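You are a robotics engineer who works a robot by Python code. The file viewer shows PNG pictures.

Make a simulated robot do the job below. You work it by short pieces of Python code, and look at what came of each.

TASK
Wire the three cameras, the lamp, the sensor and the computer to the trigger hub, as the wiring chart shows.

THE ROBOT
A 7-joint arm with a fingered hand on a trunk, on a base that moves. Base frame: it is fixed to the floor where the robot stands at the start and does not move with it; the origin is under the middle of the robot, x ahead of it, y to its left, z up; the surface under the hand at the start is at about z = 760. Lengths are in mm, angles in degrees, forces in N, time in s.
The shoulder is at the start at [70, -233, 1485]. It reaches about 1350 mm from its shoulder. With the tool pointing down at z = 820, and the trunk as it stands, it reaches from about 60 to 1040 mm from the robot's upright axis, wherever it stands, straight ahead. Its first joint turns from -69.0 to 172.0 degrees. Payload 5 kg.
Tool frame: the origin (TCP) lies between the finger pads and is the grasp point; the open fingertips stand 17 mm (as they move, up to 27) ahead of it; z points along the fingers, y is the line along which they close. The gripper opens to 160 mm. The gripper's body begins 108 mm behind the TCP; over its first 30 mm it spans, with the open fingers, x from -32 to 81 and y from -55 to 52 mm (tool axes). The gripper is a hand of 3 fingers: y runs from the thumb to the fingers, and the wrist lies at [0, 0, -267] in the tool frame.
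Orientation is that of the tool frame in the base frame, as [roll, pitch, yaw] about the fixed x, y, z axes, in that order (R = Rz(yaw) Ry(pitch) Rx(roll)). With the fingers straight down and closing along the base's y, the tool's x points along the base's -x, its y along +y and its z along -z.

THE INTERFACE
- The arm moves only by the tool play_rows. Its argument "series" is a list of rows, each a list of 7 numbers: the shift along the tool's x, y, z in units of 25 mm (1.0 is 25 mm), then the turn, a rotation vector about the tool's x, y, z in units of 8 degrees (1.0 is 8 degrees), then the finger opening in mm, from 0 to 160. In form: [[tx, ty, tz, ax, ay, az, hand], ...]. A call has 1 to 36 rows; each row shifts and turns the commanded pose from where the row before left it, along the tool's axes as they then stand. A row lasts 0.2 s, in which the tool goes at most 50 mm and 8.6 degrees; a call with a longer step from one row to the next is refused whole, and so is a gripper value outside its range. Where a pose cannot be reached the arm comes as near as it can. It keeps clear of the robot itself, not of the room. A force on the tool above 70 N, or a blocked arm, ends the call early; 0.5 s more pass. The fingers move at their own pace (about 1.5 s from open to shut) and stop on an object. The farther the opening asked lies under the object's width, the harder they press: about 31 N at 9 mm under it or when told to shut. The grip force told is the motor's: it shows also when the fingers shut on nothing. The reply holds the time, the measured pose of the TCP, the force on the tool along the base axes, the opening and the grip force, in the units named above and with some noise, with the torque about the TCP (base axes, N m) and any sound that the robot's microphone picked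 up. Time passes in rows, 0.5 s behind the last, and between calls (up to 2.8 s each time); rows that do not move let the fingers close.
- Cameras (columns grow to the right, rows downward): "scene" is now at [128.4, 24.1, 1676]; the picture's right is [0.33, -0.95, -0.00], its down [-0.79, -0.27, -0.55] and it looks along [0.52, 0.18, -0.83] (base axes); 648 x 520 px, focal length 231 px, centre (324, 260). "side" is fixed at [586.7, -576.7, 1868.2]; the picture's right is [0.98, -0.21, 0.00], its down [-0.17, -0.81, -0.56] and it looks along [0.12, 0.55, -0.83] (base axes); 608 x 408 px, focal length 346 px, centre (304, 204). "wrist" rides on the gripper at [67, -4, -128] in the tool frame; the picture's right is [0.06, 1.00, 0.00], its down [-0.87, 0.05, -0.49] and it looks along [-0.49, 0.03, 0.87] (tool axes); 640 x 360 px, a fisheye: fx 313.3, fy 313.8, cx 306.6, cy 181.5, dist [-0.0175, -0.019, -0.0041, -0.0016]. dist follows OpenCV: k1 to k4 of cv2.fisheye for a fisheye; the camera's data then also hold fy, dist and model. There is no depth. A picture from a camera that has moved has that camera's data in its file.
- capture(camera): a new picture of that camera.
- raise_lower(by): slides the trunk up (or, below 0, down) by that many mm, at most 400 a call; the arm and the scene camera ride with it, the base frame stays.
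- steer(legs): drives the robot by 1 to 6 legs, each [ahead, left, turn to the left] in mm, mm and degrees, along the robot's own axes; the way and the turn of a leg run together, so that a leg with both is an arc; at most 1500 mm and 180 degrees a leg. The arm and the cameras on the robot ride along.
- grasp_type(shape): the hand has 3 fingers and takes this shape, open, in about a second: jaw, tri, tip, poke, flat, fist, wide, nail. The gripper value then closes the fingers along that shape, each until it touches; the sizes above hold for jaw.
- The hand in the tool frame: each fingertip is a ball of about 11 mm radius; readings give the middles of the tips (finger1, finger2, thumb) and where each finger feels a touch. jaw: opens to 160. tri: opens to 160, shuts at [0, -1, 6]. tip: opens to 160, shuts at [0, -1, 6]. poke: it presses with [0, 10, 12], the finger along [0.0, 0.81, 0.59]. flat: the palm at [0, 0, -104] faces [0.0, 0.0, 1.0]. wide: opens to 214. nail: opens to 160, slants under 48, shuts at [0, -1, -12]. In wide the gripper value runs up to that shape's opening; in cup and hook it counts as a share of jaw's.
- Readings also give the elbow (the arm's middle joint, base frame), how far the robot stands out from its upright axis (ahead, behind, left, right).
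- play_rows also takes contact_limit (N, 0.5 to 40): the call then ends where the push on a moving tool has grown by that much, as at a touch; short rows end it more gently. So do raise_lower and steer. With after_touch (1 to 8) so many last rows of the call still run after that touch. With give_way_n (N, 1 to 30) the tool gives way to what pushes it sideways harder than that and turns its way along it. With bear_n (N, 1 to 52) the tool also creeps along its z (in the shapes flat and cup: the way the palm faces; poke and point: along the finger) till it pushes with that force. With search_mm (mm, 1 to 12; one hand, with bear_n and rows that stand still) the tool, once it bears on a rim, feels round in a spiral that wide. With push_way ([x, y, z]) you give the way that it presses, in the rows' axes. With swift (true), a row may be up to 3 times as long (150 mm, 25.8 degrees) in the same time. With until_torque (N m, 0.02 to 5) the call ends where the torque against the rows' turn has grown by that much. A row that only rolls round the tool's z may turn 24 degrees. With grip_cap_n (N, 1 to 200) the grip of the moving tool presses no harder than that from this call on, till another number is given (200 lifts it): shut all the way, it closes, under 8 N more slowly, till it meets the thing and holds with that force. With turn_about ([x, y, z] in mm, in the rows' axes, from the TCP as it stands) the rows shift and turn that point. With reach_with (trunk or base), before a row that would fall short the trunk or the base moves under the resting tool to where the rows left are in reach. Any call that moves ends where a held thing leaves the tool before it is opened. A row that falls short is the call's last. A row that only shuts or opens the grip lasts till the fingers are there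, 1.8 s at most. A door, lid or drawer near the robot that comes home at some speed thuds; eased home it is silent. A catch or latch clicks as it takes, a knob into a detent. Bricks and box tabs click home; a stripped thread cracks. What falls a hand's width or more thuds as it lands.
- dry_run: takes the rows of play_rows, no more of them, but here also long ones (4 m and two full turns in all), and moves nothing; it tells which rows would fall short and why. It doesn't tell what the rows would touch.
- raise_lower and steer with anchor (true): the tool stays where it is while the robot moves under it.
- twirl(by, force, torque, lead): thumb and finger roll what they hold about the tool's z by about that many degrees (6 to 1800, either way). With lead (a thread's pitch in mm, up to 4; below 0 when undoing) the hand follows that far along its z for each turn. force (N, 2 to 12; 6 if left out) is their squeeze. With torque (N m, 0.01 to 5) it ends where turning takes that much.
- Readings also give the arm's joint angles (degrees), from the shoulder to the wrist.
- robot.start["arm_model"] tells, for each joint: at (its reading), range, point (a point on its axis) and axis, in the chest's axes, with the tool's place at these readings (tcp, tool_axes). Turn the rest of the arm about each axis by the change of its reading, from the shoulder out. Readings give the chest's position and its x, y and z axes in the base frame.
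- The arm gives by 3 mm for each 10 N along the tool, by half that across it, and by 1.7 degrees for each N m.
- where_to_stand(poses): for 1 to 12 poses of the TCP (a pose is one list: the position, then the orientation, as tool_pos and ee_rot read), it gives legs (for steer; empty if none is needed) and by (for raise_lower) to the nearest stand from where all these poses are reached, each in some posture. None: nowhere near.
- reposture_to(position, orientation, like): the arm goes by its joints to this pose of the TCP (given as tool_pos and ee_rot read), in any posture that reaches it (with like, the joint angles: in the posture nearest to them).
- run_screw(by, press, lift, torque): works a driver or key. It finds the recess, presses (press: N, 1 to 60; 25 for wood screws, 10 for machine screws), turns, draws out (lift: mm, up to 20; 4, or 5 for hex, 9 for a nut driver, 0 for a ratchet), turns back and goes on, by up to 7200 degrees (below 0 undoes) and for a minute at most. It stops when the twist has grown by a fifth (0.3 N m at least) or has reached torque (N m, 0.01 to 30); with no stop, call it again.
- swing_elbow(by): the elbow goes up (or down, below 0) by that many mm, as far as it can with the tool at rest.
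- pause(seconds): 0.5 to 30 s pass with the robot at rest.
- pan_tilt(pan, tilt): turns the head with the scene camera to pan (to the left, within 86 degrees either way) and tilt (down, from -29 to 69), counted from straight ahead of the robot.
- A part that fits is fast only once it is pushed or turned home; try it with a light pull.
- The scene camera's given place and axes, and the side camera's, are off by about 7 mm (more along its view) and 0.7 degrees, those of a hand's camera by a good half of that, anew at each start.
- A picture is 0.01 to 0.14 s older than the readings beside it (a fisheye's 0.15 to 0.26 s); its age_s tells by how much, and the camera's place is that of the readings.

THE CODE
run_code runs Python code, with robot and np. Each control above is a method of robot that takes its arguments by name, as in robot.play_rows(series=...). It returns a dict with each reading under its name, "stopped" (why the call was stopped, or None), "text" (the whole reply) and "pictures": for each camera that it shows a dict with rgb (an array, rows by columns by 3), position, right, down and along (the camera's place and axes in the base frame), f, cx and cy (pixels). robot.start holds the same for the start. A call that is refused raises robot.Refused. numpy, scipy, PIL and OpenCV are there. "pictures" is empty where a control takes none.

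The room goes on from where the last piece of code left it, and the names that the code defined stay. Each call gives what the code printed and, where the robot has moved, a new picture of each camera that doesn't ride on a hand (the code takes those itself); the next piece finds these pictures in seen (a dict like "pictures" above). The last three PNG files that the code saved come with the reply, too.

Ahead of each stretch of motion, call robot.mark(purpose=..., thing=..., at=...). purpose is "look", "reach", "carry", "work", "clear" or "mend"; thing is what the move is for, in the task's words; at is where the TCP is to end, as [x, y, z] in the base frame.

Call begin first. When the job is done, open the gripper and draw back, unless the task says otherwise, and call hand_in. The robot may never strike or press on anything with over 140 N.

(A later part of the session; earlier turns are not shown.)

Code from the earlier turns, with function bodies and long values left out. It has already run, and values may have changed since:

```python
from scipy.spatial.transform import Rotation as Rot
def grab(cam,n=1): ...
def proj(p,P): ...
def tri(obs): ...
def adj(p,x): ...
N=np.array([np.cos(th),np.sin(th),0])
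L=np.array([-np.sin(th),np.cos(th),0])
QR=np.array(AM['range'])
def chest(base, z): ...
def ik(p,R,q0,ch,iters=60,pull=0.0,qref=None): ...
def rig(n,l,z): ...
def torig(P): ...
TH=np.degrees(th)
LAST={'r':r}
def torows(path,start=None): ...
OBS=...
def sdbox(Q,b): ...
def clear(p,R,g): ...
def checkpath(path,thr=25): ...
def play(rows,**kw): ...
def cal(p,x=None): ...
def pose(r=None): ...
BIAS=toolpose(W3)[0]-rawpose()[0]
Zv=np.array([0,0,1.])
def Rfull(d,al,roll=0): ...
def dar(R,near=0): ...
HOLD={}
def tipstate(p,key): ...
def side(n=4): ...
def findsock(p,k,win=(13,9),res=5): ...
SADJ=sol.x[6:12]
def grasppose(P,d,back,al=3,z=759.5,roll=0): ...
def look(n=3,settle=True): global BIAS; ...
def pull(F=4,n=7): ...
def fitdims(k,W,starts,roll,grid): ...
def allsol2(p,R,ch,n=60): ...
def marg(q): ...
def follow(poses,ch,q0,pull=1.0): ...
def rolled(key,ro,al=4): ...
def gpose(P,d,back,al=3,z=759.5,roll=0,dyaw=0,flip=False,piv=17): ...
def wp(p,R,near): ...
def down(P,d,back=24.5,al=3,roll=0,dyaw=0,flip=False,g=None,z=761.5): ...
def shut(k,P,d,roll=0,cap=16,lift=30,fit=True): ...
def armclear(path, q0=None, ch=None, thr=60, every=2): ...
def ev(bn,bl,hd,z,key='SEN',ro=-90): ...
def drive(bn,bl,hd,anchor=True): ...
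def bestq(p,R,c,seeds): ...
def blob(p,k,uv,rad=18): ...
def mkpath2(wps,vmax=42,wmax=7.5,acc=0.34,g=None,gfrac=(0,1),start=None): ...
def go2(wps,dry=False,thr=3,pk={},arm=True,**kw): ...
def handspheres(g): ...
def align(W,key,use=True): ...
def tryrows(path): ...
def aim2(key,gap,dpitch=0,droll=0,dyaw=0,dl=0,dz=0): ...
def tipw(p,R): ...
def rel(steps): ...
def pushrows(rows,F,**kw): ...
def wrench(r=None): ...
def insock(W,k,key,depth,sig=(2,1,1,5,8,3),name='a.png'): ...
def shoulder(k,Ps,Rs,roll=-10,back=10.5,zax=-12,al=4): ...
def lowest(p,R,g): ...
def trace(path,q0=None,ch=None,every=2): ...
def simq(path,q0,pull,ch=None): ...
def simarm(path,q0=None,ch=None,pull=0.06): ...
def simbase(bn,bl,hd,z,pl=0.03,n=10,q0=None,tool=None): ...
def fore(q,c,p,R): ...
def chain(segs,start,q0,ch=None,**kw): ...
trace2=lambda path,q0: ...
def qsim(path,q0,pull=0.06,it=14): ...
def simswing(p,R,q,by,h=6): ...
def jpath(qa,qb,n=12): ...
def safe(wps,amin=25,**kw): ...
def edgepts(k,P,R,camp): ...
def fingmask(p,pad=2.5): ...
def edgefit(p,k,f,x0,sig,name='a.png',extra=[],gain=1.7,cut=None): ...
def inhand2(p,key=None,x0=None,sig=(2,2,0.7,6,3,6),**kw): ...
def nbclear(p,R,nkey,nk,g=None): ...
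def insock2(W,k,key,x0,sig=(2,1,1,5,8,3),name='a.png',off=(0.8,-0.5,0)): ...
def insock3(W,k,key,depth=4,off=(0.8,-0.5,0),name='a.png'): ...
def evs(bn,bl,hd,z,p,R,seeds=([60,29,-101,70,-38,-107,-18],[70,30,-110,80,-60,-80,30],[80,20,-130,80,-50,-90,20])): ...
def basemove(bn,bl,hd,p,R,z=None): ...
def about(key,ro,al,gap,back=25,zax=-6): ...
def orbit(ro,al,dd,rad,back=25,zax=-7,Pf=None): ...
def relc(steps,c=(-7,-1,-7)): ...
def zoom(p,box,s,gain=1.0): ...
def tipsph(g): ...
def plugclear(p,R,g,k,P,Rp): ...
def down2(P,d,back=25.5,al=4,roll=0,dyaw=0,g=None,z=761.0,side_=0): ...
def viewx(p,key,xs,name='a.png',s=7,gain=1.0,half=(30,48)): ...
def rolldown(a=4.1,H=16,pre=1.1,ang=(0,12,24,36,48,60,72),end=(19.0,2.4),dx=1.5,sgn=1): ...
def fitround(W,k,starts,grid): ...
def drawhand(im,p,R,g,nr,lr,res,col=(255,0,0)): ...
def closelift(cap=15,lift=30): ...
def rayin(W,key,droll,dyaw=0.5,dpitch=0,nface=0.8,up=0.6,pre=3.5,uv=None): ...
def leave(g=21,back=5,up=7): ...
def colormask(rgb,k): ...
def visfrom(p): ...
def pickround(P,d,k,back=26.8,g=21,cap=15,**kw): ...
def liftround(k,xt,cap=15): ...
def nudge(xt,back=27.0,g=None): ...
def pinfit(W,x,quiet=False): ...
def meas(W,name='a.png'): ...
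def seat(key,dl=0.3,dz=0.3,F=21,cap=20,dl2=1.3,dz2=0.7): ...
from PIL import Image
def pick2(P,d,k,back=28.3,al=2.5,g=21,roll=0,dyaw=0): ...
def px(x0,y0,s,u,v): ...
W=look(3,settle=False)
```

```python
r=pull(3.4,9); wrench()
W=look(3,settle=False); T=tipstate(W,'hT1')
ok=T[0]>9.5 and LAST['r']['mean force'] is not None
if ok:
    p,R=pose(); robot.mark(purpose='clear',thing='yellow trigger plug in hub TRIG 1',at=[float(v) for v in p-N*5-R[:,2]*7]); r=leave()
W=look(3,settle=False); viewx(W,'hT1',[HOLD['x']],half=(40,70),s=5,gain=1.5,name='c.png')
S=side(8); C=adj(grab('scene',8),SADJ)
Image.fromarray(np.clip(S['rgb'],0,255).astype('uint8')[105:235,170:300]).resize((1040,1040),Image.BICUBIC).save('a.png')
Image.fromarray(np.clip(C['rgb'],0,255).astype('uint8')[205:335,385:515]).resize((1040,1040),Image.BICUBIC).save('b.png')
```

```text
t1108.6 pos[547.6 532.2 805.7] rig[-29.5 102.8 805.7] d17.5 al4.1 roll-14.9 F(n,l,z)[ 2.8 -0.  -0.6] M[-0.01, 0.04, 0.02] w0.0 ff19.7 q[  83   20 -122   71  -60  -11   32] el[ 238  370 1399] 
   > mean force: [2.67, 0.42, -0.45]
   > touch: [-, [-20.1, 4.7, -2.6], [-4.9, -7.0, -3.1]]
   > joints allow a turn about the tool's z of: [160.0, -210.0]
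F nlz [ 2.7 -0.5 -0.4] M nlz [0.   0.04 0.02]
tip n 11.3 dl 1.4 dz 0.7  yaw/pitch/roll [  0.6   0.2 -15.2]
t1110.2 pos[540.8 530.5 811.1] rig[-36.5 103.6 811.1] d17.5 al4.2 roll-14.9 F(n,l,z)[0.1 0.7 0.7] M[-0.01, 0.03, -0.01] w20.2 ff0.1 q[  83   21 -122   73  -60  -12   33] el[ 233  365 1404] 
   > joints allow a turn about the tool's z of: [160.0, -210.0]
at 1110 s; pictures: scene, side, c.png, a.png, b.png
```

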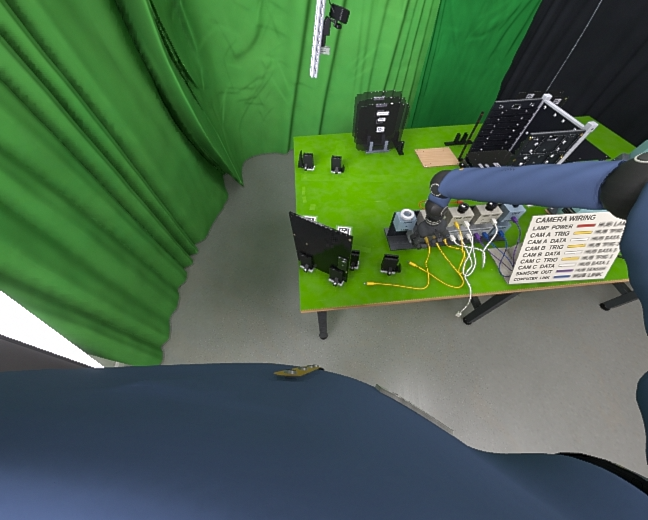

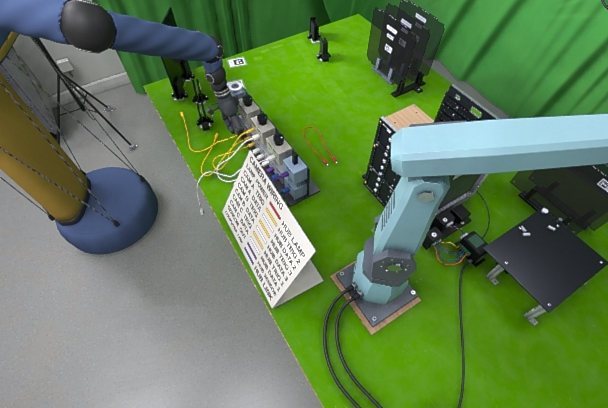

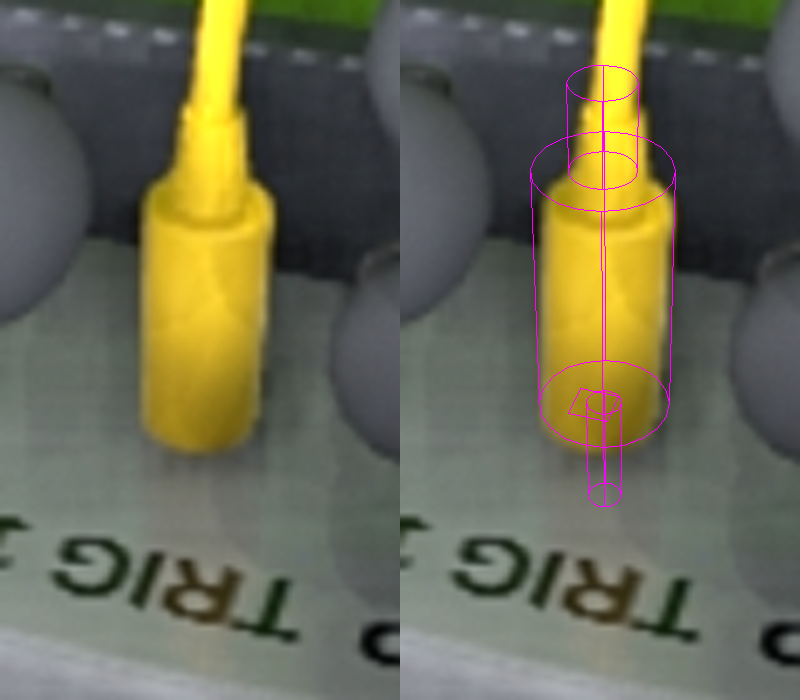

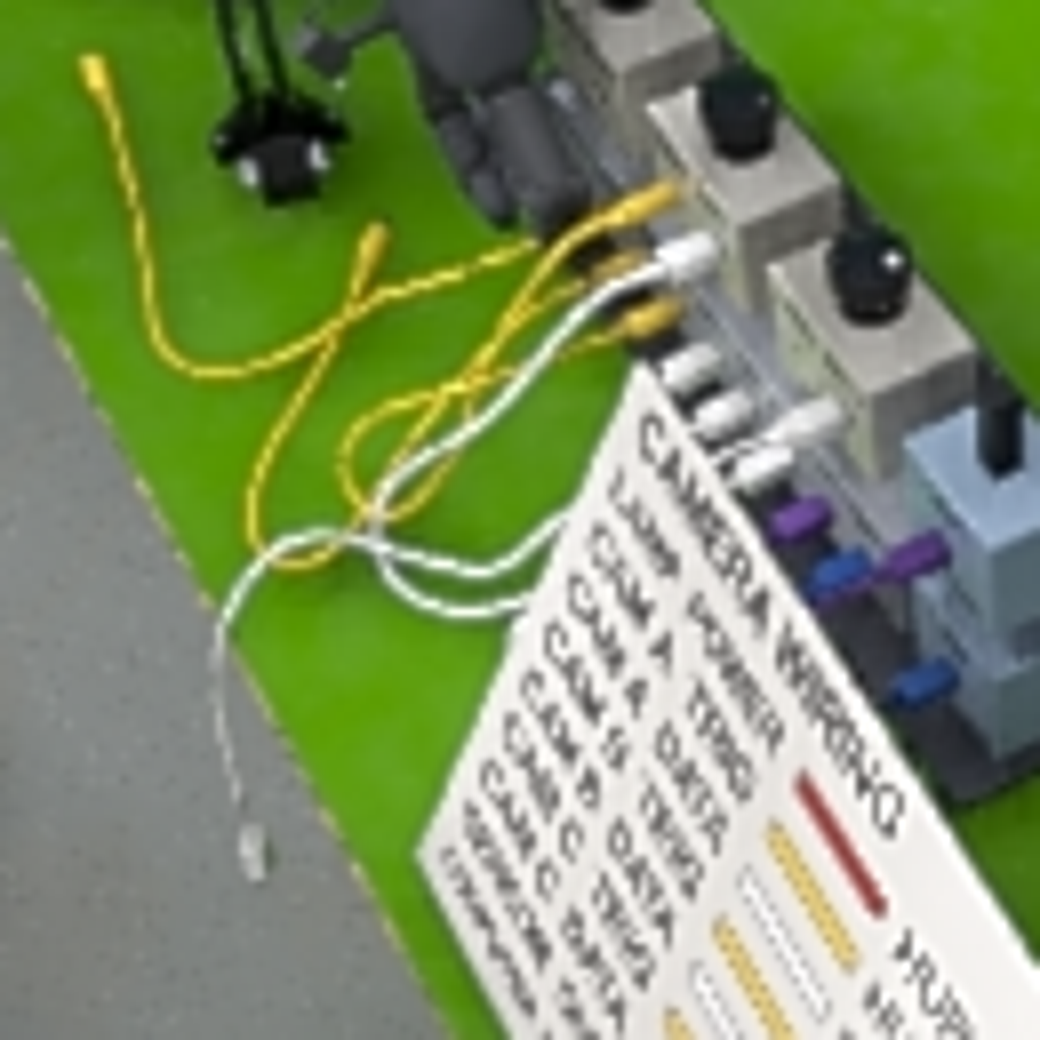

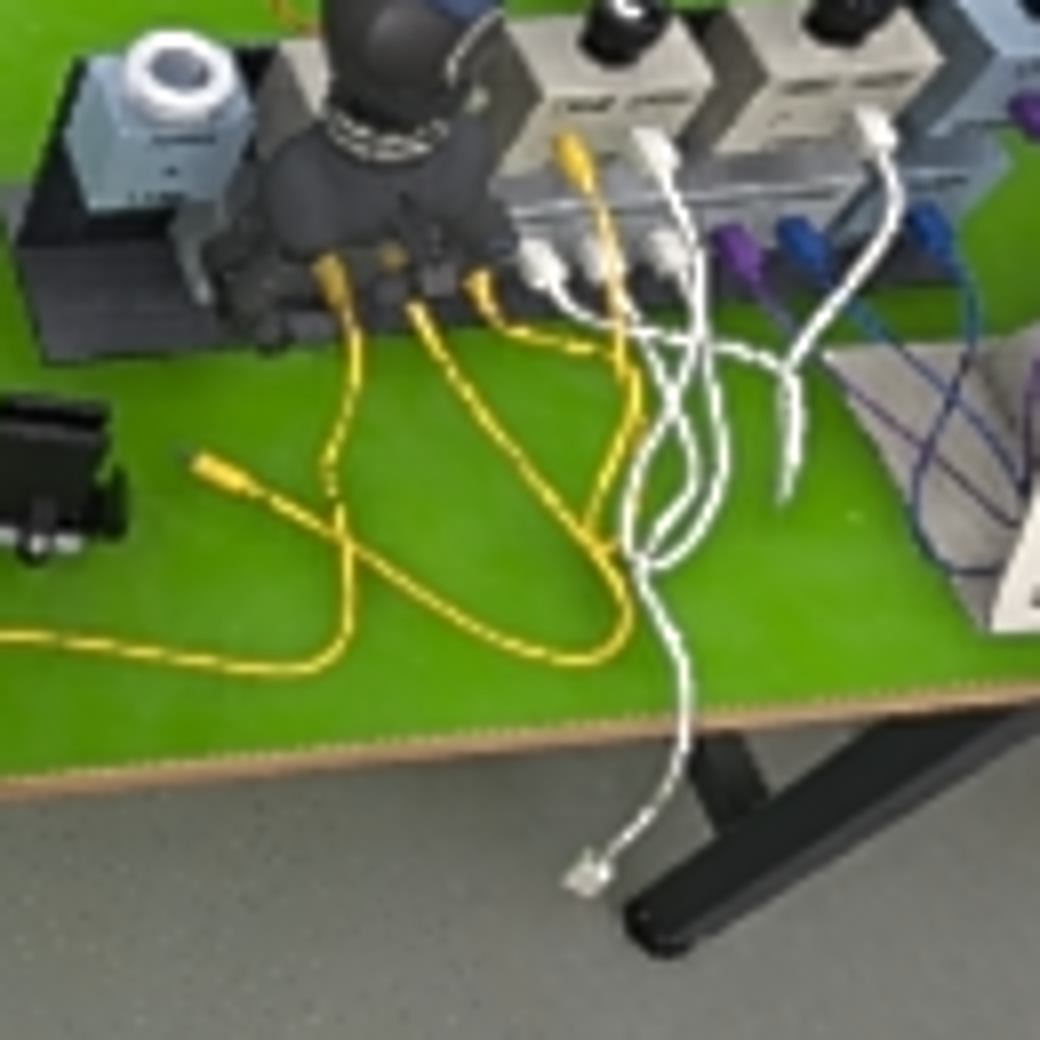

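```python
cs=np.array([px(170,105,8,*a) for a in [(560,522),(520,560),(478,573),(420,562),(370,543),(320,537),(280,550),(245,580),(224,620),(219,670),(222,730),(232,785),(244,828),(256,878)]])
cc=np.array([px(385,205,8,*a) for a in [(640,330),(675,410),(697,470),(680,510),(645,560),(655,605),(680,660),(688,710),(682,760),(660,805),(630,840),(603,860),(578,885)]])
def curvetri(A,ca,B,cb):
    t=np.linspace(0,len(cb)-1,300); cbi=np.c_[np.interp(t,range(len(cb)),cb[:,0]),np.interp(t,range(len(cb)),cb[:,1])]
    for a in ca:
        es=[]
        for b in cbi:
            X,e=tri([(A,*a),(B,*b)]); es.append((np.linalg.norm(proj(A,X)-a),X))
        e=np.array([v[0] for v in es]); idx=[i for i in range(len(e)) if e[i]<1.0 and e[i]==e[max(0,i-15):i+15].min()]
        print(a.round(1),[(round(t[i],1),torig(es[i][1]).round()) for i in idx])
curvetri(S,cs,C,cc)
X=tri([(S,*px(170,105,8,251,852)),(C,*px(385,205,8,588,873))]); print('plug',torig(X[0]),X[1])
```

```text
[239.5 169.8] [(np.float64(1.0), array([-116.,  -72.,  799.]))]
[234.5 174.5] [(np.float64(1.8), array([-141.,  -75.,  789.]))]
[229.2 176.1] [(np.float64(2.6), array([-161.,  -67.,  783.]))]
[222.  174.8] [(np.float64(3.4), array([-183.,  -45.,  783.]))]
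[215.8 172.4] [(np.float64(3.9), array([-200.,  -25.,  788.]))]
[209.5 171.6] [(np.float64(4.5), array([-221.,  -14.,  794.]))]
[204.5 173.2] [(np.float64(5.3), array([-241.,  -11.,  794.]))]
[200.1 177. ] [(np.float64(6.0), array([-262.,  -14.,  788.]))]
[197.5 182. ] [(np.float64(6.8), array([-280.,  -19.,  772.]))]
[196.9 188.2] [(np.float64(7.6), array([-292.,  -25.,  747.]))]
[197.2 195.8] [(np.float64(8.5), array([-302.,  -32.,  710.]))]
[198.5 202.6] [(np.float64(9.5), array([-309.,  -35.,  670.]))]
[200. 208.] [(np.float64(10.7), array([-312.,  -34.,  630.]))]
[201.5 214.2] [(np.float64(12.0), array([-316.,  -34.,  585.]))]
plug [-314.27166817  -31.63697477  604.50011829] [array([-0.,  0.]), array([-0., -0.])]
at 1110 s; pictures: none, as the robot has not moved
```

```python
print(QR)
def Rhang(psi,tilt=0):
    z=np.cos(np.radians(psi))*N+np.sin(np.radians(psi))*L; x=Zv.astype(float); R=np.c_[x,np.cross(z,x),z]
    return R@Rot.from_euler('y',tilt,degrees=True).as_matrix()
rng=np.random.default_rng(0)
def iks(p,R,c,n=25):
    out=[]
    for i in range(n):
        s=QR[:,0]+(QR[:,1]-QR[:,0])*rng.uniform(0.15,0.85,7); q,e,P_=ik(p,R,s,c,80,0.3)
        if e<1 and not any(np.abs(q-o[0]).max()<25 for o in out): out.append((q,P_))
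    return sorted(out,key=lambda o:-marg(o[0]))
x,y,h=LAST['r']['robot x, y, heading']
for z in (1487,1250):
  for psi in (0,-45,-90):
    c=chest((x,y,h),z); o=iks(rig(-314,-32,618),Rhang(psi),c)
    print(z,psi,[(round(float(marg(q))),q.round().astype(int).tolist(),torig(P_[3]).round().astype(int).tolist()) for q,P_ in o[:4]])
```

```text
[[ -66.  170.]
 [ -23.  147.]
 [-147.  147.]
 [   2.  144.]
 [ -84.   84.]
 [-115.  115.]
 [-172.  172.]]
1487 0 [(50, [-1, 31, -22, 52, 3, 51, 120], [-879, 162, 997]), (48, [-2, 26, -6, 50, -23, 49, 99], [-869, 191, 981]), (31, [3, 34, -41, 49, 29, 48, 141], [-862, 132, 1011]), (11, [9, 17, 34, 29, -73, 26, 53], [-763, 210, 968])]
1487 -45 [(30, [-7, 7, -3, 62, 29, 28, 112], [-846, 369, 930]), (25, [0, 21, -39, 55, 59, 10, 139], [-833, 248, 954]), (15, [-3, -8, 33, 64, -14, 31, 77], [-768, 475, 928]), (6, [19, -17, 92, 54, -64, 5, 34], [-582, 467, 968])]
1487 -90 [(11, [37, 15, -98, 37, -58, -104, -69], [-535, 191, 1045]), (8, [18, -15, 34, 40, 51, 46, 105], [-561, 460, 977]), (5, [25, 3, -93, 10, 79, -71, 165], [-571, 329, 980]), (1, [19, -22, 58, 49, 14, 53, 73], [-539, 510, 993])]
1250 0 [(48, [-18, 34, 3, 91, -14, 26, 118], [-1018, 178, 796]), (31, [-10, 13, 30, 88, -53, 15, 96], [-910, 317, 710]), (29, [-7, 56, -38, 90, 30, 23, 143], [-989, 12, 919]), (19, [10, 62, -68, 89, 48, 17, 153], [-929, -44, 967])]
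1250 -45 [(26, [-17, 3, 8, 101, 14, 4, 96], [-923, 446, 704]), (23, [-7, 38, -39, 97, 61, -11, 121], [-948, 137, 791])]
1250 -90 [(9, [2, -14, 7, 85, 60, 15, 86], [-687, 523, 707])]
at 1110 s; pictures: none, as the robot has not moved
```

```python
seeds=[[37,15,-98,37,-58,-104,-69],[50,25,-100,60,-50,-95,-60]]
for bn,bl,hd in [(-766,665,-4),(-800,860,-4),(-700,760,-4),(-700,760,-20),(-800,760,-20)]:
  for z in (1487,1380,1280):
    b=rig(bn,bl,0); c=chest((b[0],b[1],hd),z); out=[]
    for psi in (-95,-80,-65,-50):
        best=None
        for s in seeds:
            q,e,P_=ik(rig(-314,-32,618),Rhang(psi),np.array(s,float),c,80,0.3)
            if e<1 and q[2]<-40 and q[5]<0 and (best is None or marg(q)>marg(best)): best=q
        out.append(None if best is None else (round(float(marg(best))),best.round().astype(int).tolist()))
    print(bn,bl,hd,z,out)
```

```text
-766 665 -4 1487 [(10, [37, 13, -94, 34, -53, -105, -75]), (11, [40, 19, -109, 47, -51, -104, -72]), (14, [44, 20, -128, 53, -54, -101, -61]), (0, [47, 17, -147, 55, -59, -99, -46])]
-766 665 -4 1380 [None, (0, [44, 32, -105, 73, -38, -115, -91]), (3, [50, 32, -121, 76, -49, -112, -74]), (3, [55, 29, -137, 77, -60, -112, -54])]
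-766 665 -4 1280 [None, None, None, None]
-800 860 -4 1487 [None, (21, [43, 19, -126, 28, -19, -78, -96]), (2, [47, 22, -145, 39, -9, -79, -93]), (11, [36, 27, -136, 27, 52, -60, -147])]
-800 860 -4 1380 [(22, [48, 25, -103, 40, -53, -93, -79]), (24, [54, 29, -123, 53, -48, -90, -75]), (0, [61, 27, -147, 60, -41, -87, -66]), None]
-800 860 -4 1280 [(8, [49, 38, -91, 64, -46, -107, -95]), (15, [58, 39, -113, 71, -52, -100, -79]), (6, [69, 34, -141, 74, -58, -94, -57]), None]
-700 760 -4 1487 [(16, [37, 21, -99, 38, -53, -99, -72]), (17, [41, 25, -117, 48, -51, -98, -65]), (10, [46, 24, -137, 53, -52, -95, -54]), None]
-700 760 -4 1380 [(1, [38, 37, -92, 68, -36, -114, -95]), (5, [45, 39, -109, 73, -45, -110, -80]), (7, [52, 36, -128, 75, -56, -108, -60]), (2, [56, 32, -145, 73, -67, -109, -39])]
-700 760 -4 1280 [None, None, (1, [58, 46, -124, 91, -56, -114, -68]), None]
-700 760 -20 1487 [(24, [42, 5, -118, 28, -37, -91, -88]), (13, [47, 9, -134, 41, -41, -90, -77]), None, None]
-700 760 -20 1380 [(6, [47, 19, -103, 57, -45, -109, -89]), (10, [53, 21, -121, 64, -52, -105, -76]), (6, [59, 17, -141, 67, -60, -101, -57]), None]
-700 760 -20 1280 [None, (3, [58, 30, -115, 81, -47, -112, -88]), (7, [65, 27, -133, 84, -59, -108, -66]), None]
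-800 760 -20 1487 [None, (13, [44, 2, -134, 27, -16, -82, -104]), None, None]
-800 760 -20 1380 [(17, [50, 6, -108, 36, -52, -98, -84]), (20, [55, 11, -124, 51, -51, -95, -77]), (2, [61, 9, -145, 59, -47, -91, -69]), None]
-800 760 -20 1280 [(3, [52, 18, -98, 62, -43, -112, -101]), (9, [59, 21, -114, 70, -50, -106, -88]), (12, [67, 18, -135, 75, -58, -100, -68]), None]
at 1110 s; pictures: none, as the robot has not moved
```

```python
from scipy.spatial.transform import Slerp
def slerp(Ra,Rb,t): return Slerp([0,1],Rot.from_matrix([Ra,Rb]))(t).as_matrix()
TAB=(-279,900,-1500,640,725,759)
def tabclear(path):
    o=[]
    for p,R,g,*_ in path:
        S_=handspheres(g); Q=torig(p+S_[:,:3]@R.T); o.append((sdbox(Q,TAB)-S_[:,3]).min())
    return np.round(o)
p,R=pose(); Rh=Rhang(-75)
w=[(rig(-75,128,850),Rfull(TH-2,5,-16)),(rig(-230,130,900),slerp(R,Rh,0.3)),(rig(-390,100,830),slerp(R,Rh,0.7)),(rig(-415,70,700),slerp(R,Rh,0.93)),(rig(-385,55,628),Rh)]
path=mkpath2(w,g=34,gfrac=(0.3,0.9)); print(len(path),checkpath(path,60),tabclear(path))
OBS['table']=TAB; print(simarm(path)); del OBS['table']
print(robot.dry_run(series=torows(path))['text'][:600])
```

```text
21 {'rig': (16, 0), 'lens': (29, 0), 'clamp1': (44, 4)} [ 58.  76.  95. 109. 115. 118. 118. 115. 108. 103. 106. 111. 118. 108.
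  92.  68.  58.  65.  77.  89.  96.]
('lens', 83, 433.7, array([  35.,    2., -129.,   28.,  -84.,  -84.,    5.]), array([-517.,  309., 1012.]))
would fall short: row 11, 12, 13, 14, 15, 16, 17, 18, 19 (row 11: joint 3, 5 at its end (1 is at the shoulder); short by 31.0 mm and 9.0 degrees; another posture of the arm reaches the last pose; with reach_with the robot looks for a place from which the rows are in reach)
fingertips at the last pose, as now bent (base frame): [[206.0, 363.0, 641.0], [206.0, 363.0, 611.0], [242.0, 389.0, 627.0]]
at 1110 s; pictures: scene, side
```

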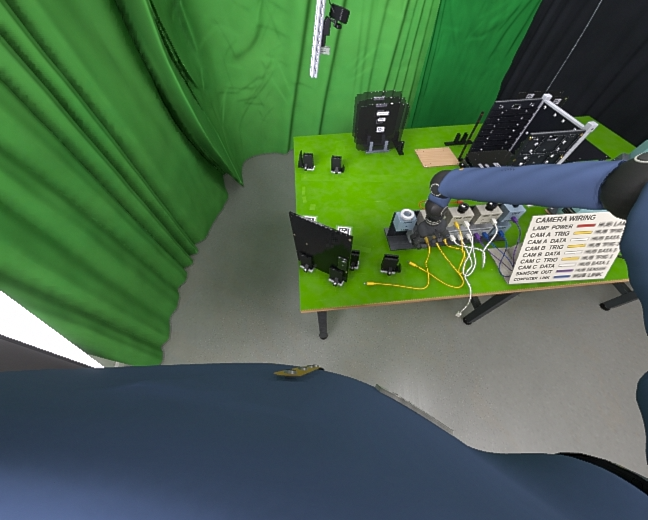

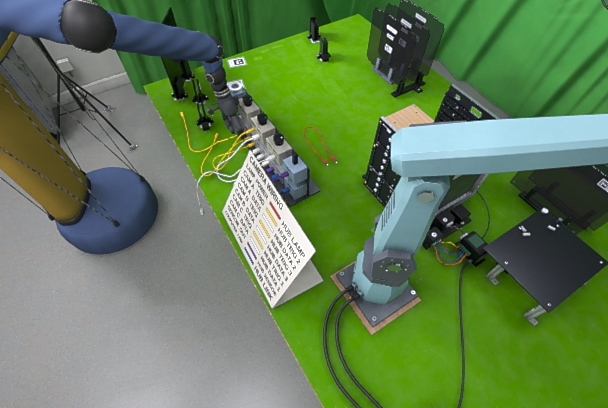

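```python
def track(path,q0,c,pull=0.15):
    q=np.array(q0,float); m=1e9; ee=0; mi=0
    for i,(p,R,*_) in enumerate(path):
        q,e,P_=ik(p,R,q,c,25,pull); ee=max(ee,e)
        if marg(q)<m: m=marg(q); mi=(i,int(np.argmin(np.minimum(q-QR[:,0],QR[:,1]-q)))+1)
    return round(float(m)),mi,round(float(ee)),q.round().astype(int).tolist()
p,R=pose()
def RzT(R,a): return R@Rot.from_euler('z',a,degrees=True).as_matrix()
Rh=Rhang(-85)
print(dar(RzT(Rh,90)),dar(RzT(Rh,-90)))
VA={}
sg=90 if abs(dar(RzT(Rh,90))[1])<30 and (RzT(Rh,90)[:,0]@N)<0 else -90
Rr=RzT(Rh,sg)
VA['roll-first']=[(rig(-75,128,850),Rfull(TH-2,5,-16)),(rig(-220,110,885),Rfull(TH,5,-35)),(rig(-335,75,790),Rfull(TH,3,-62)),(rig(-350,60,680),slerp(Rr,Rh,0.2)),(rig(-345,55,628),Rh)]
VA['slerp']=[(rig(-75,128,850),Rfull(TH-2,5,-16)),(rig(-230,110,900),slerp(R,Rh,0.3)),(rig(-370,70,820),slerp(R,Rh,0.65)),(rig(-385,55,700),slerp(R,Rh,0.9)),(rig(-345,55,628),Rh)]
VA['yaw-first']=[(rig(-75,128,850),Rfull(TH-2,5,-16)),(rig(-230,100,910),Rfull(TH+45,-10,-8)),(rig(-385,50,830),Rfull(TH+85,-45,0)),(rig(-395,50,700),Rfull(TH+92,-78,0)),(rig(-345,55,628),Rh)]
q0=LAST['r']['joint angles']
for k,w in VA.items():
    path=mkpath2(w,g=34); print(k,len(path),tabclear(path).min(),checkpath(path,30))
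    for bn,bl,hd,z in [(-766,665,-4,1487),(-700,760,-4,1487),(-800,800,-4,1450),(-800,860,-4,1420),(-860,700,-4,1450),(-860,760,5,1420),(-780,760,5,1450),(-780,860,10,1420)]:
        qb,c,e=simbase(bn,bl,hd,z,pl=0.1); print('  ',bn,bl,hd,z,round(e),track(path,qb,c))
```

```text
solution.py:74: UserWarning: Gimbal lock detected. Setting third angle to zero since it is not possible to uniquely determine all angles.
(np.float64(25.031314083241), np.float64(-0.0), np.float64(-89.99999999999999)) (np.float64(-154.96868591675897), np.float64(-0.0), np.float64(90.0))
roll-first 26 28.0 {'rig': (16, 0), 'lens': (28, 0)}
   -766 665 -4 1487 0 (0, (7, 5), 294, [32, -2, -100, 9, -84, -106, -16])
   -700 760 -4 1487 0 (0, (7, 5), 270, [30, 7, -90, 12, -84, -115, -8])
   -800 800 -4 1450 0 (0, (8, 5), 178, [40, 24, -100, 51, -58, -107, -70])
   -800 860 -4 1420 0 (0, (8, 5), 151, [44, 27, -103, 52, -61, -103, -68])
   -860 700 -4 1450 0 (0, (8, 5), 212, [38, 16, -93, 46, -60, -113, -73])
   -860 760 5 1420 0 (0, (7, 5), 226, [37, 8, -83, 10, -84, -115, -13])
   -780 760 5 1450 0 (0, (6, 5), 266, [46, 8, -147, 41, -84, -48, -4])
   -780 860 10 1420 0 (0, (7, 5), 199, [49, 20, -147, 48, -84, -50, -5])
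slerp 20 20.0 {'rig': (16, 0), 'lens': (29, 0)}
   -766 665 -4 1487 0 (0, (9, 3), 307, [35, -2, -120, 17, -84, -84, -15])
   -700 760 -4 1487 0 (0, (9, 3), 277, [37, 8, -124, 28, -84, -81, -9])
   -800 800 -4 1450 0 (0, (8, 5), 203, [39, 17, -96, 36, -84, -107, -44])
   -800 860 -4 1420 0 (0, (8, 5), 172, [44, 20, -106, 39, -84, -98, -40])
   -860 700 -4 1450 0 (0, (9, 5), 239, [40, 2, -104, 20, -84, -99, -35])
   -860 760 5 1420 0 (0, (8, 5), 233, [50, 7, -147, 38, -84, -48, -13])
   -780 760 5 1450 0 (0, (8, 5), 264, [46, 8, -147, 41, -84, -48, -4])
   -780 860 10 1420 0 (0, (6, 5), 197, [49, 20, -147, 48, -84, -50, -5])
yaw-first 24 33.0 {'rig': (17, 0), 'lens': (29, 0)}
   -766 665 -4 1487 0 (0, (16, 3), 279, [36, -2, -126, 19, -84, -78, -15])
   -700 760 -4 1487 0 (0, (15, 5), 247, [37, 8, -125, 28, -84, -80, -9])
   -800 800 -4 1450 0 (0, (16, 5), 164, [39, 16, -97, 35, -84, -106, -41])
   -800 860 -4 1420 0 (0, (16, 5), 128, [44, 19, -108, 38, -84, -97, -38])
   -860 700 -4 1450 0 (0, (16, 5), 208, [40, 1, -108, 19, -84, -95, -35])
   -860 760 5 1420 0 (0, (15, 5), 200, [50, 7, -147, 38, -84, -48, -13])
   -780 760 5 1450 0 (0, (15, 5), 232, [46, 8, -147, 41, -84, -48, -4])
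   -780 860 10 1420 0 (0, (15, 5), 160, [49, 20, -147, 48, -84, -50, -5])
at 1110 s; pictures: none, as the robot has not moved
```

```python
import warnings; warnings.filterwarnings('ignore')
p,R=pose(); q0=LAST['r']['joint angles']
VA={}
for psi in (-85,-70):
    Rh=Rhang(psi); dh=TH+180+psi
    VA['yaw%d'%psi]=[(rig(-75,128,850),Rfull(TH-2,5,-16)),(rig(-230,60,930),Rfull(TH+45,-8,-8)),(rig(-385,-70,850),Rfull(dh-10,-42,0)),(rig(-395,-70,700),Rfull(dh,-74,0)),(rig(-335,-5,622),Rh),(rig(-314,-32,618),Rh)]
    VA['yawlate%d'%psi]=[(rig(-75,128,850),Rfull(TH-2,5,-16)),(rig(-230,60,930),Rfull(TH+35,-3,-8)),(rig(-385,-40,830),Rfull(dh-25,-25,0)),(rig(-395,-60,670),Rfull(dh-10,-55,0)),(rig(-335,-5,622),Rh),(rig(-314,-32,618),Rh)]
for k,w in VA.items():
    path=mkpath2(w,g=34); print(k,len(path),tabclear(path).min(),checkpath(path,30))
    for bn,bl,hd,z in [(-766,665,-4,1487),(-700,760,-4,1487),(-760,800,-4,1450),(-760,860,-10,1440),(-800,860,-4,1420),(-760,820,-20,1420)]:
        qb,c,e=simbase(bn,bl,hd,z,pl=0.1); print('  ',bn,bl,hd,z,round(e),track(path,qb,c))
```

```text
yaw-85 26 36.0 {'rig': (16, 0), 'lens': (29, 0)}
   -766 665 -4 1487 0 (0, (16, 5), 147, [38, 7, -114, 24, -80, -90, -42])
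   -700 760 -4 1487 0 (0, (18, 5), 9, [40, 24, -110, 46, -51, -98, -68])
   -760 800 -4 1450 0 (4, (19, 5), 0, [45, 23, -114, 43, -53, -93, -69])
   -760 860 -10 1440 0 (11, (11, 5), 0, [49, 19, -125, 39, -37, -85, -83])
   -800 860 -4 1420 0 (10, (11, 5), 0, [49, 24, -119, 41, -43, -86, -79])
   -760 820 -20 1420 0 (11, (17, 5), 0, [52, 9, -129, 39, -44, -86, -80])
yawlate-85 25 27.0 {'rig': (16, 0), 'lens': (29, 0)}
   -766 665 -4 1487 0 (0, (18, 5), 109, [38, 7, -114, 24, -80, -91, -43])
   -700 760 -4 1487 0 (9, (22, 6), 0, [40, 24, -110, 45, -54, -98, -66])
   -760 800 -4 1450 0 (11, (11, 5), 0, [45, 23, -114, 43, -53, -93, -69])
   -760 860 -10 1440 0 (13, (10, 5), 0, [49, 19, -125, 38, -39, -84, -81])
   -800 860 -4 1420 0 (11, (10, 5), 0, [49, 23, -120, 40, -45, -86, -77])
   -760 820 -20 1420 0 (13, (13, 5), 0, [52, 9, -129, 39, -44, -86, -80])
yaw-70 27 54.0 {'rig': (17, 0), 'lens': (29, 0)}
   -766 665 -4 1487 0 (0, (19, 5), 0, [43, 20, -122, 52, -51, -102, -66])
   -700 760 -4 1487 0 (0, (20, 3), 28, [46, 28, -135, 58, -24, -97, -83])
   -760 800 -4 1450 0 (0, (21, 3), 8, [52, 28, -138, 58, -14, -93, -94])
   -760 860 -10 1440 0 (0, (22, 3), 19, [53, 25, -143, 52, 12, -86, -118])
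   -800 860 -4 1420 0 (1, (22, 3), 0, [54, 30, -140, 55, 4, -87, -112])
   -760 820 -20 1420 0 (0, (21, 3), 36, [58, 14, -147, 54, -15, -87, -96])
yawlate-70 27 37.0 {'rig': (16, 0), 'lens': (29, 0)}
   -766 665 -4 1487 0 (7, (24, 6), 0, [43, 20, -122, 52, -51, -102, -67])
   -700 760 -4 1487 0 (12, (22, 3), 0, [46, 27, -134, 58, -27, -97, -80])
   -760 800 -4 1450 0 (11, (26, 3), 0, [51, 28, -136, 57, -25, -93, -85])
   -760 860 -10 1440 0 (2, (24, 3), 0, [54, 24, -144, 52, -5, -86, -102])
   -800 860 -4 1420 0 (7, (24, 3), 0, [55, 29, -139, 55, -11, -87, -98])
   -760 820 -20 1420 0 (0, (26, 3), 0, [58, 13, -147, 54, -20, -87, -92])
at 1110 s; pictures: none, as the robot has not moved
```

```python
HOLDw=dict(HOLD); HOLD.update(k='white',x=np.array([-27.5,-1.2,-4.5,0,4,0])); pAD=aim2('AD',-10,droll=0); HOLD.update(k='yellow',x=np.array([-28,-1.0,-3.3,2,3.6,0])); pCT=aim2('CT',-13,droll=-8)
pY=gpose(rig(-188,425,765),TH+84,28,2.5,761)
for bn,bl,hd,z in [(-766,665,-4,1487),(-730,780,-4,1487),(-720,750,-6,1487),(-740,760,-10,1487),(-760,800,-4,1450)]:
    qb,c,e=simbase(bn,bl,hd,z,pl=0.1)
    print(bn,bl,hd,z,[track(mkpath2(VA[k],g=34),qb,c)[:3] for k in ('yawlate-85','yawlate-70')],[None if v is None else (v[0],v[1][1]) for v in [evs(bn,bl,hd,z,*P_) for P_ in (pAD,pCT,pY)]])
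print(clear(*pY,21))
```

```text
-766 665 -4 1487 [(0, (18, 5), 109), (7, (24, 6), 0)] [(15, 153), (17, 147), (24, 87)]
-730 780 -4 1487 [(13, (10, 5), 0), (11, (26, 3), 0)] [(17, 153), (19, 147), (26, 87)]
-720 750 -6 1487 [(6, (19, 5), 0), (13, (26, 3), 0)] [(16, 153), (19, 147), (26, 87)]
-740 760 -10 1487 [(12, (13, 5), 0), (9, (26, 3), 0)] [(16, 153), (18, 147), (26, 87)]
-760 800 -4 1450 [(11, (11, 5), 0), (11, (26, 3), 0)] [(15, 153), (18, 147), (25, 87)]
{'rig': np.float64(166.74251843654827), 'lens': np.float64(191.81764635074524), 'clamp1': np.float64(13.20852771224338), 'clamp2': np.float64(23.162203354089087), 'plate': np.float64(87.90851376704163), 'box': np.float64(787.4252337076955), 'cyanbase': np.float64(941.9001893991257), 'cyan': np.float64(960.9876551993475), 'cyanlink': np.float64(1020.1066895813719), 'block': np.float64(588.2958612325724), 'light': np.float64(496.05491486360563), 'cyanfoot': np.float64(968.4284879356115), 'ctrl': np.float64(1400.297400556954), 'clamp1b': np.float64(46.11153996235231), 'clamp1c': np.float64(63.15799695906625), 'chart': np.float64(505.3002023377361)}
at 1110 s; pictures: none, as the robot has not moved
```

```python
robot.mark(purpose='mend',thing='white data plug hanging over the table edge',at=[float(v) for v in rig(-314,-32,618)])
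w=[(rig(-75,128,852),Rfull(TH-2,5,-15)),(rig(-215,75,935),Rfull(TH+30,-2,-8))]
r=safe(w,g=30,vmax=38)
if r is not None and not r['stopped']:
    r=drive(-730,780,-4,anchor=True)
    Rh=Rhang(-78); dh=TH+180-78
    w=[(rig(-385,-30,830),Rfull(dh-25,-25,0)),(rig(-400,-40,685),Rfull(dh-10,-55,0)),(rig(-362,8,628),Rh)]
    path=mkpath2(w,g=34); print(len(path),tabclear(path),simarm(path)); print(robot.dry_run(series=torows(path))['text'][:400])
```

```text
arm ('lens', 81, 0.0, array([  91.,   43., -116.,  102.,  -67.,  -13.,    4.]), array([-549.,  -86., 1476.]))
near: {'rig': (15, 0)}
t1112.5 pos[383.9 442.2 934.1] rig[-214.2   74.3  934.1] d49.9 al-1.9 roll-8.2 F(n,l,z)[ 0.2 -0.6 -0.4] M[0.03, -0.01, 0.0] w28.3 ff0.1 q[  94   43 -121  104  -64  -12    6] el[ 127  186 1501] 
   > joints allow a turn about the tool's z of: [170.0, -180.0]
t1115.5 pos[381.7 441.3 934.6] rig[-216.5   74.2  934.6] d50.3 al-1.7 roll-8.1 F(n,l,z)[-0.5  0.8  0.1] M[0.01, 0.02, 0.01] w28.3 ff0.1 q[  96   51 -123   99  -62   -9   -7] el[  61  246 1504] 
base [-732.  775.] -3.7
19 [171. 168. 160. 152. 144. 132. 120. 100.  76.  56.  37.  36.  40.  48.
  59.  69.  79.  84.  84.] ('clamp1', 223, 0.0, array([  40.,   27., -111.,   53.,  -62., -104.,  -58.]), array([-564.,  199., 1078.]))
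every row is in reach
fingertips at the last pose, as now bent (base frame): [[240.0, 325.0, 643.0], [241.0, 324.0, 613.0], [283.0, 353.0, 628.0]]
at 1116 s; pictures: scene, side
```

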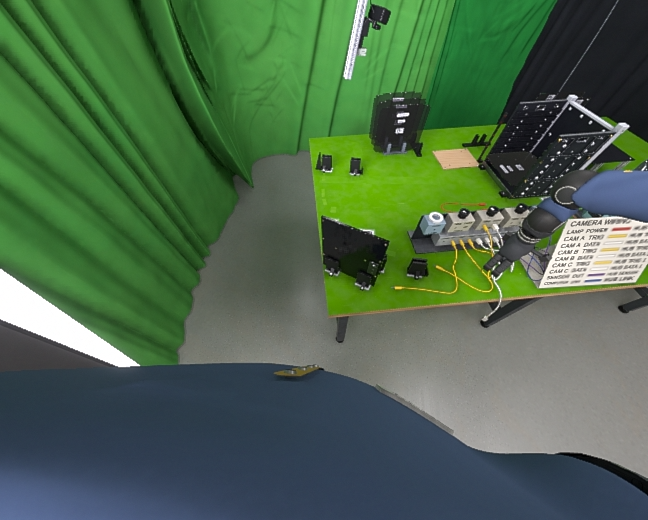

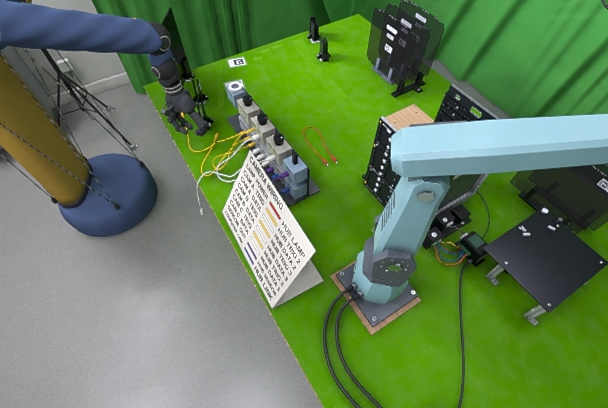

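```python
CORD=np.array([[-241,-11,794],[-262,-14,788],[-280,-19,772],[-292,-25,747],[-302,-32,710],[-309,-35,670],[-312,-34,630],[-316,-34,585]],float)
CORD=np.vstack([np.linspace(CORD[i],CORD[i+1],6) for i in range(len(CORD)-1)])
def cordclear(path):
    o=[]
    for p,R,g,*_ in path:
        S_=handspheres(g); Q=torig(p+S_[:,:3]@R.T); o.append((np.linalg.norm(Q[:,None]-CORD[None],axis=2).min(1)-S_[:,3]).min())
    return np.round(o)
w=[(rig(-390,-10,835),Rfull(dh-25,-24,0)),(rig(-408,-10,700),Rfull(dh-12,-52,0))]
path=mkpath2(w,g=34); print(len(path),tabclear(path),cordclear(path),simarm(path)); t=robot.dry_run(series=torows(path))['text']; print(t[:100])
if t.startswith('every') and cordclear(path).min()>15:
    r=play(torows(path)); W=look(4); W1=W
    Image.fromarray(np.clip(W['rgb']*1.4,0,255).astype('uint8')).resize((1280,720)).save('b.png')
    u=proj(cal(W),rig(-314,-32,604)); print(u)
```

```text
14 [172. 169. 163. 156. 150. 139. 128. 111.  91.  74.  58.  45.  45.  46.] [158. 150. 140. 133. 126. 118. 109.  97.  81.  67.  59.  57.  56.  56.] ('clamp1', 219, 0.0, array([  62.,   44., -122.,   88.,  -72.,  -65.,  -47.]), array([-577.,   47., 1267.]))
every row is in reach
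fingertips at the last pose, as now bent (base frame): [[207.0, 287.0, 719.0],
t1119.3 pos[232.1 295.6 700.3] rig[-407.   -11.5  700.3] d109.5 al-51.8 roll0.1 F(n,l,z)[-0.2 -0.5 -0.7] M[0.0, 0.0, 0.05] w32.2 ff0.0 q[  65   43 -126   89  -73  -63  -44] el[  66  305 1276] 
   > joints allow a turn about the tool's z of: [360.0, -140.0]
[183.94072308 193.13730852]
at 1120 s; pictures: scene, side, b.png
```

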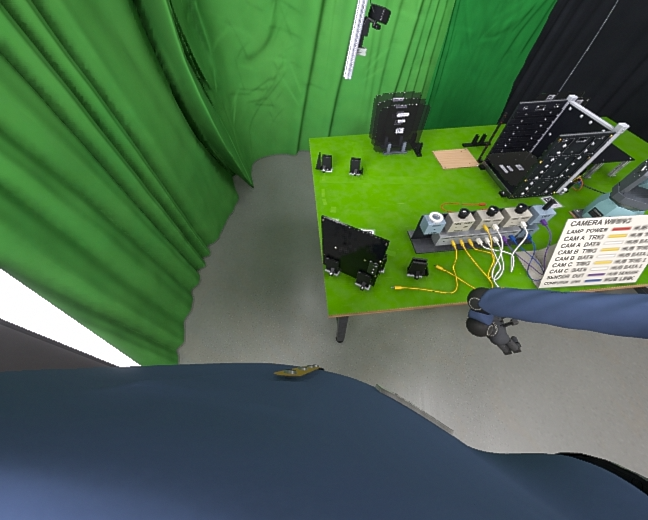

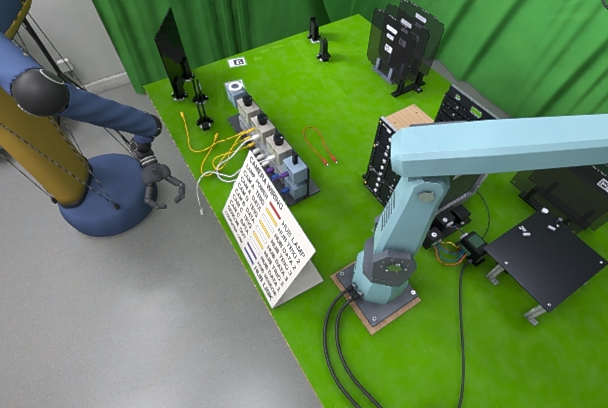

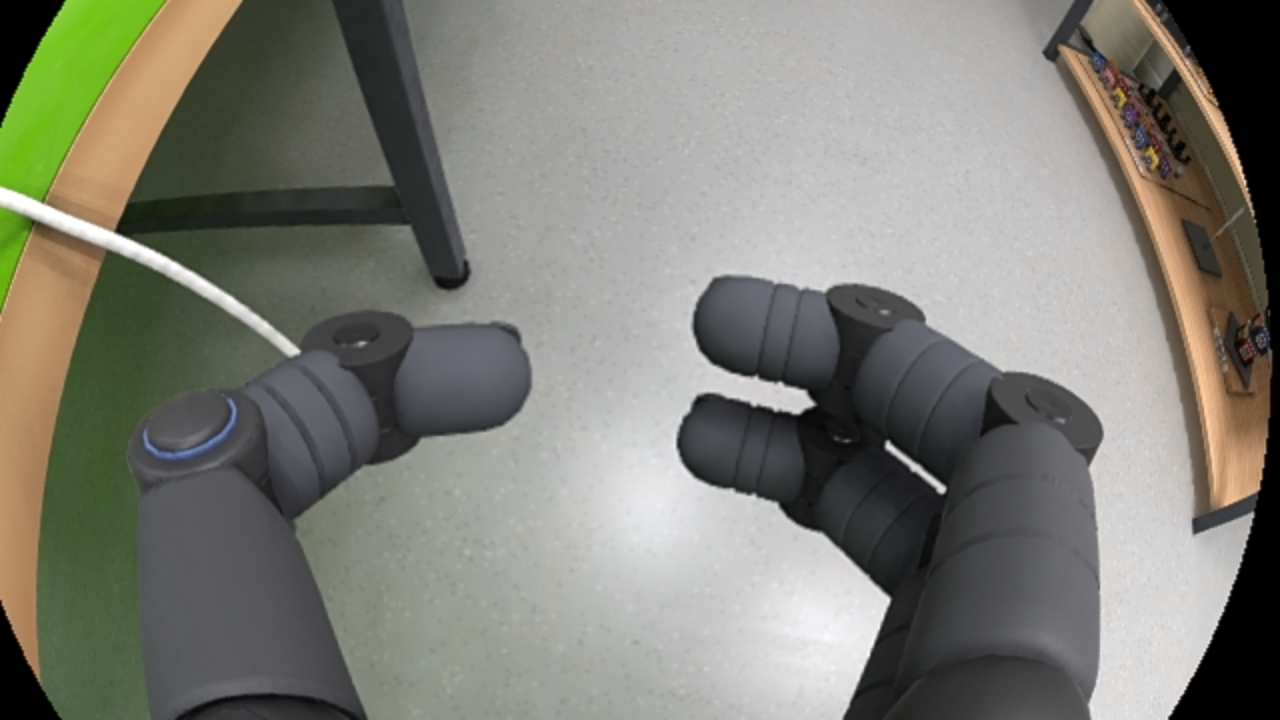

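```python
Rh=Rhang(-78); PC=rig(-314,-32,604)
pe=PC+Zv*14-Rh[:,2]*48
w=[(rig(-378,14,640),Rfull(dh-4,-74,0)),(pe,Rh)]
path=mkpath2(w,g=34,vmax=30); print(len(path),tabclear(path),cordclear(path),simarm(path)); t=robot.dry_run(series=torows(path))['text']; print(t[:100])
if t.startswith('every') and cordclear(path).min()>12:
    r=play(torows(path)); W=look(4); W2=W
    Image.fromarray(np.clip(W['rgb']*1.4,0,255).astype('uint8')).resize((1280,720)).save('b.png')
    u=proj(cal(W),PC); print(u)
    Image.fromarray(np.clip(W['rgb']*1.4,0,255).astype('uint8')[int(u[1])-70:int(u[1])+50,int(u[0])-60:int(u[0])+60]).resize((960,960),Image.BICUBIC).save('a.png')
```

```text
8 [44. 43. 48. 57. 68. 65. 57. 54.] [55. 57. 61. 65. 63. 57. 56. 57.] ('clamp1c', 208, 6.7, array([  41.,   21., -115.,   45.,  -64.,  -99.,  -55.]), array([-525.,  239., 1068.]))
every row is in reach
fingertips at the last pose, as now bent (base frame): [[271.0, 345.0, 634.0],
t1122.8 pos[300.2 349.3 618.1] rig[-324.6   15.7  618.1] d122.4 al-90.6 roll-0.1 F(n,l,z)[ 0.2  0.2 -0.4] M[-0.01, -0.02, 0.06] w32.2 ff0.0 q[  41   23 -115   48  -58 -101  -60] el[  32  478 1076] 
   > joints allow a turn about the tool's z of: [360.0, -140.0]
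[304.17085104 158.42687836]
at 1123 s; pictures: scene, side, b.png, a.png
```

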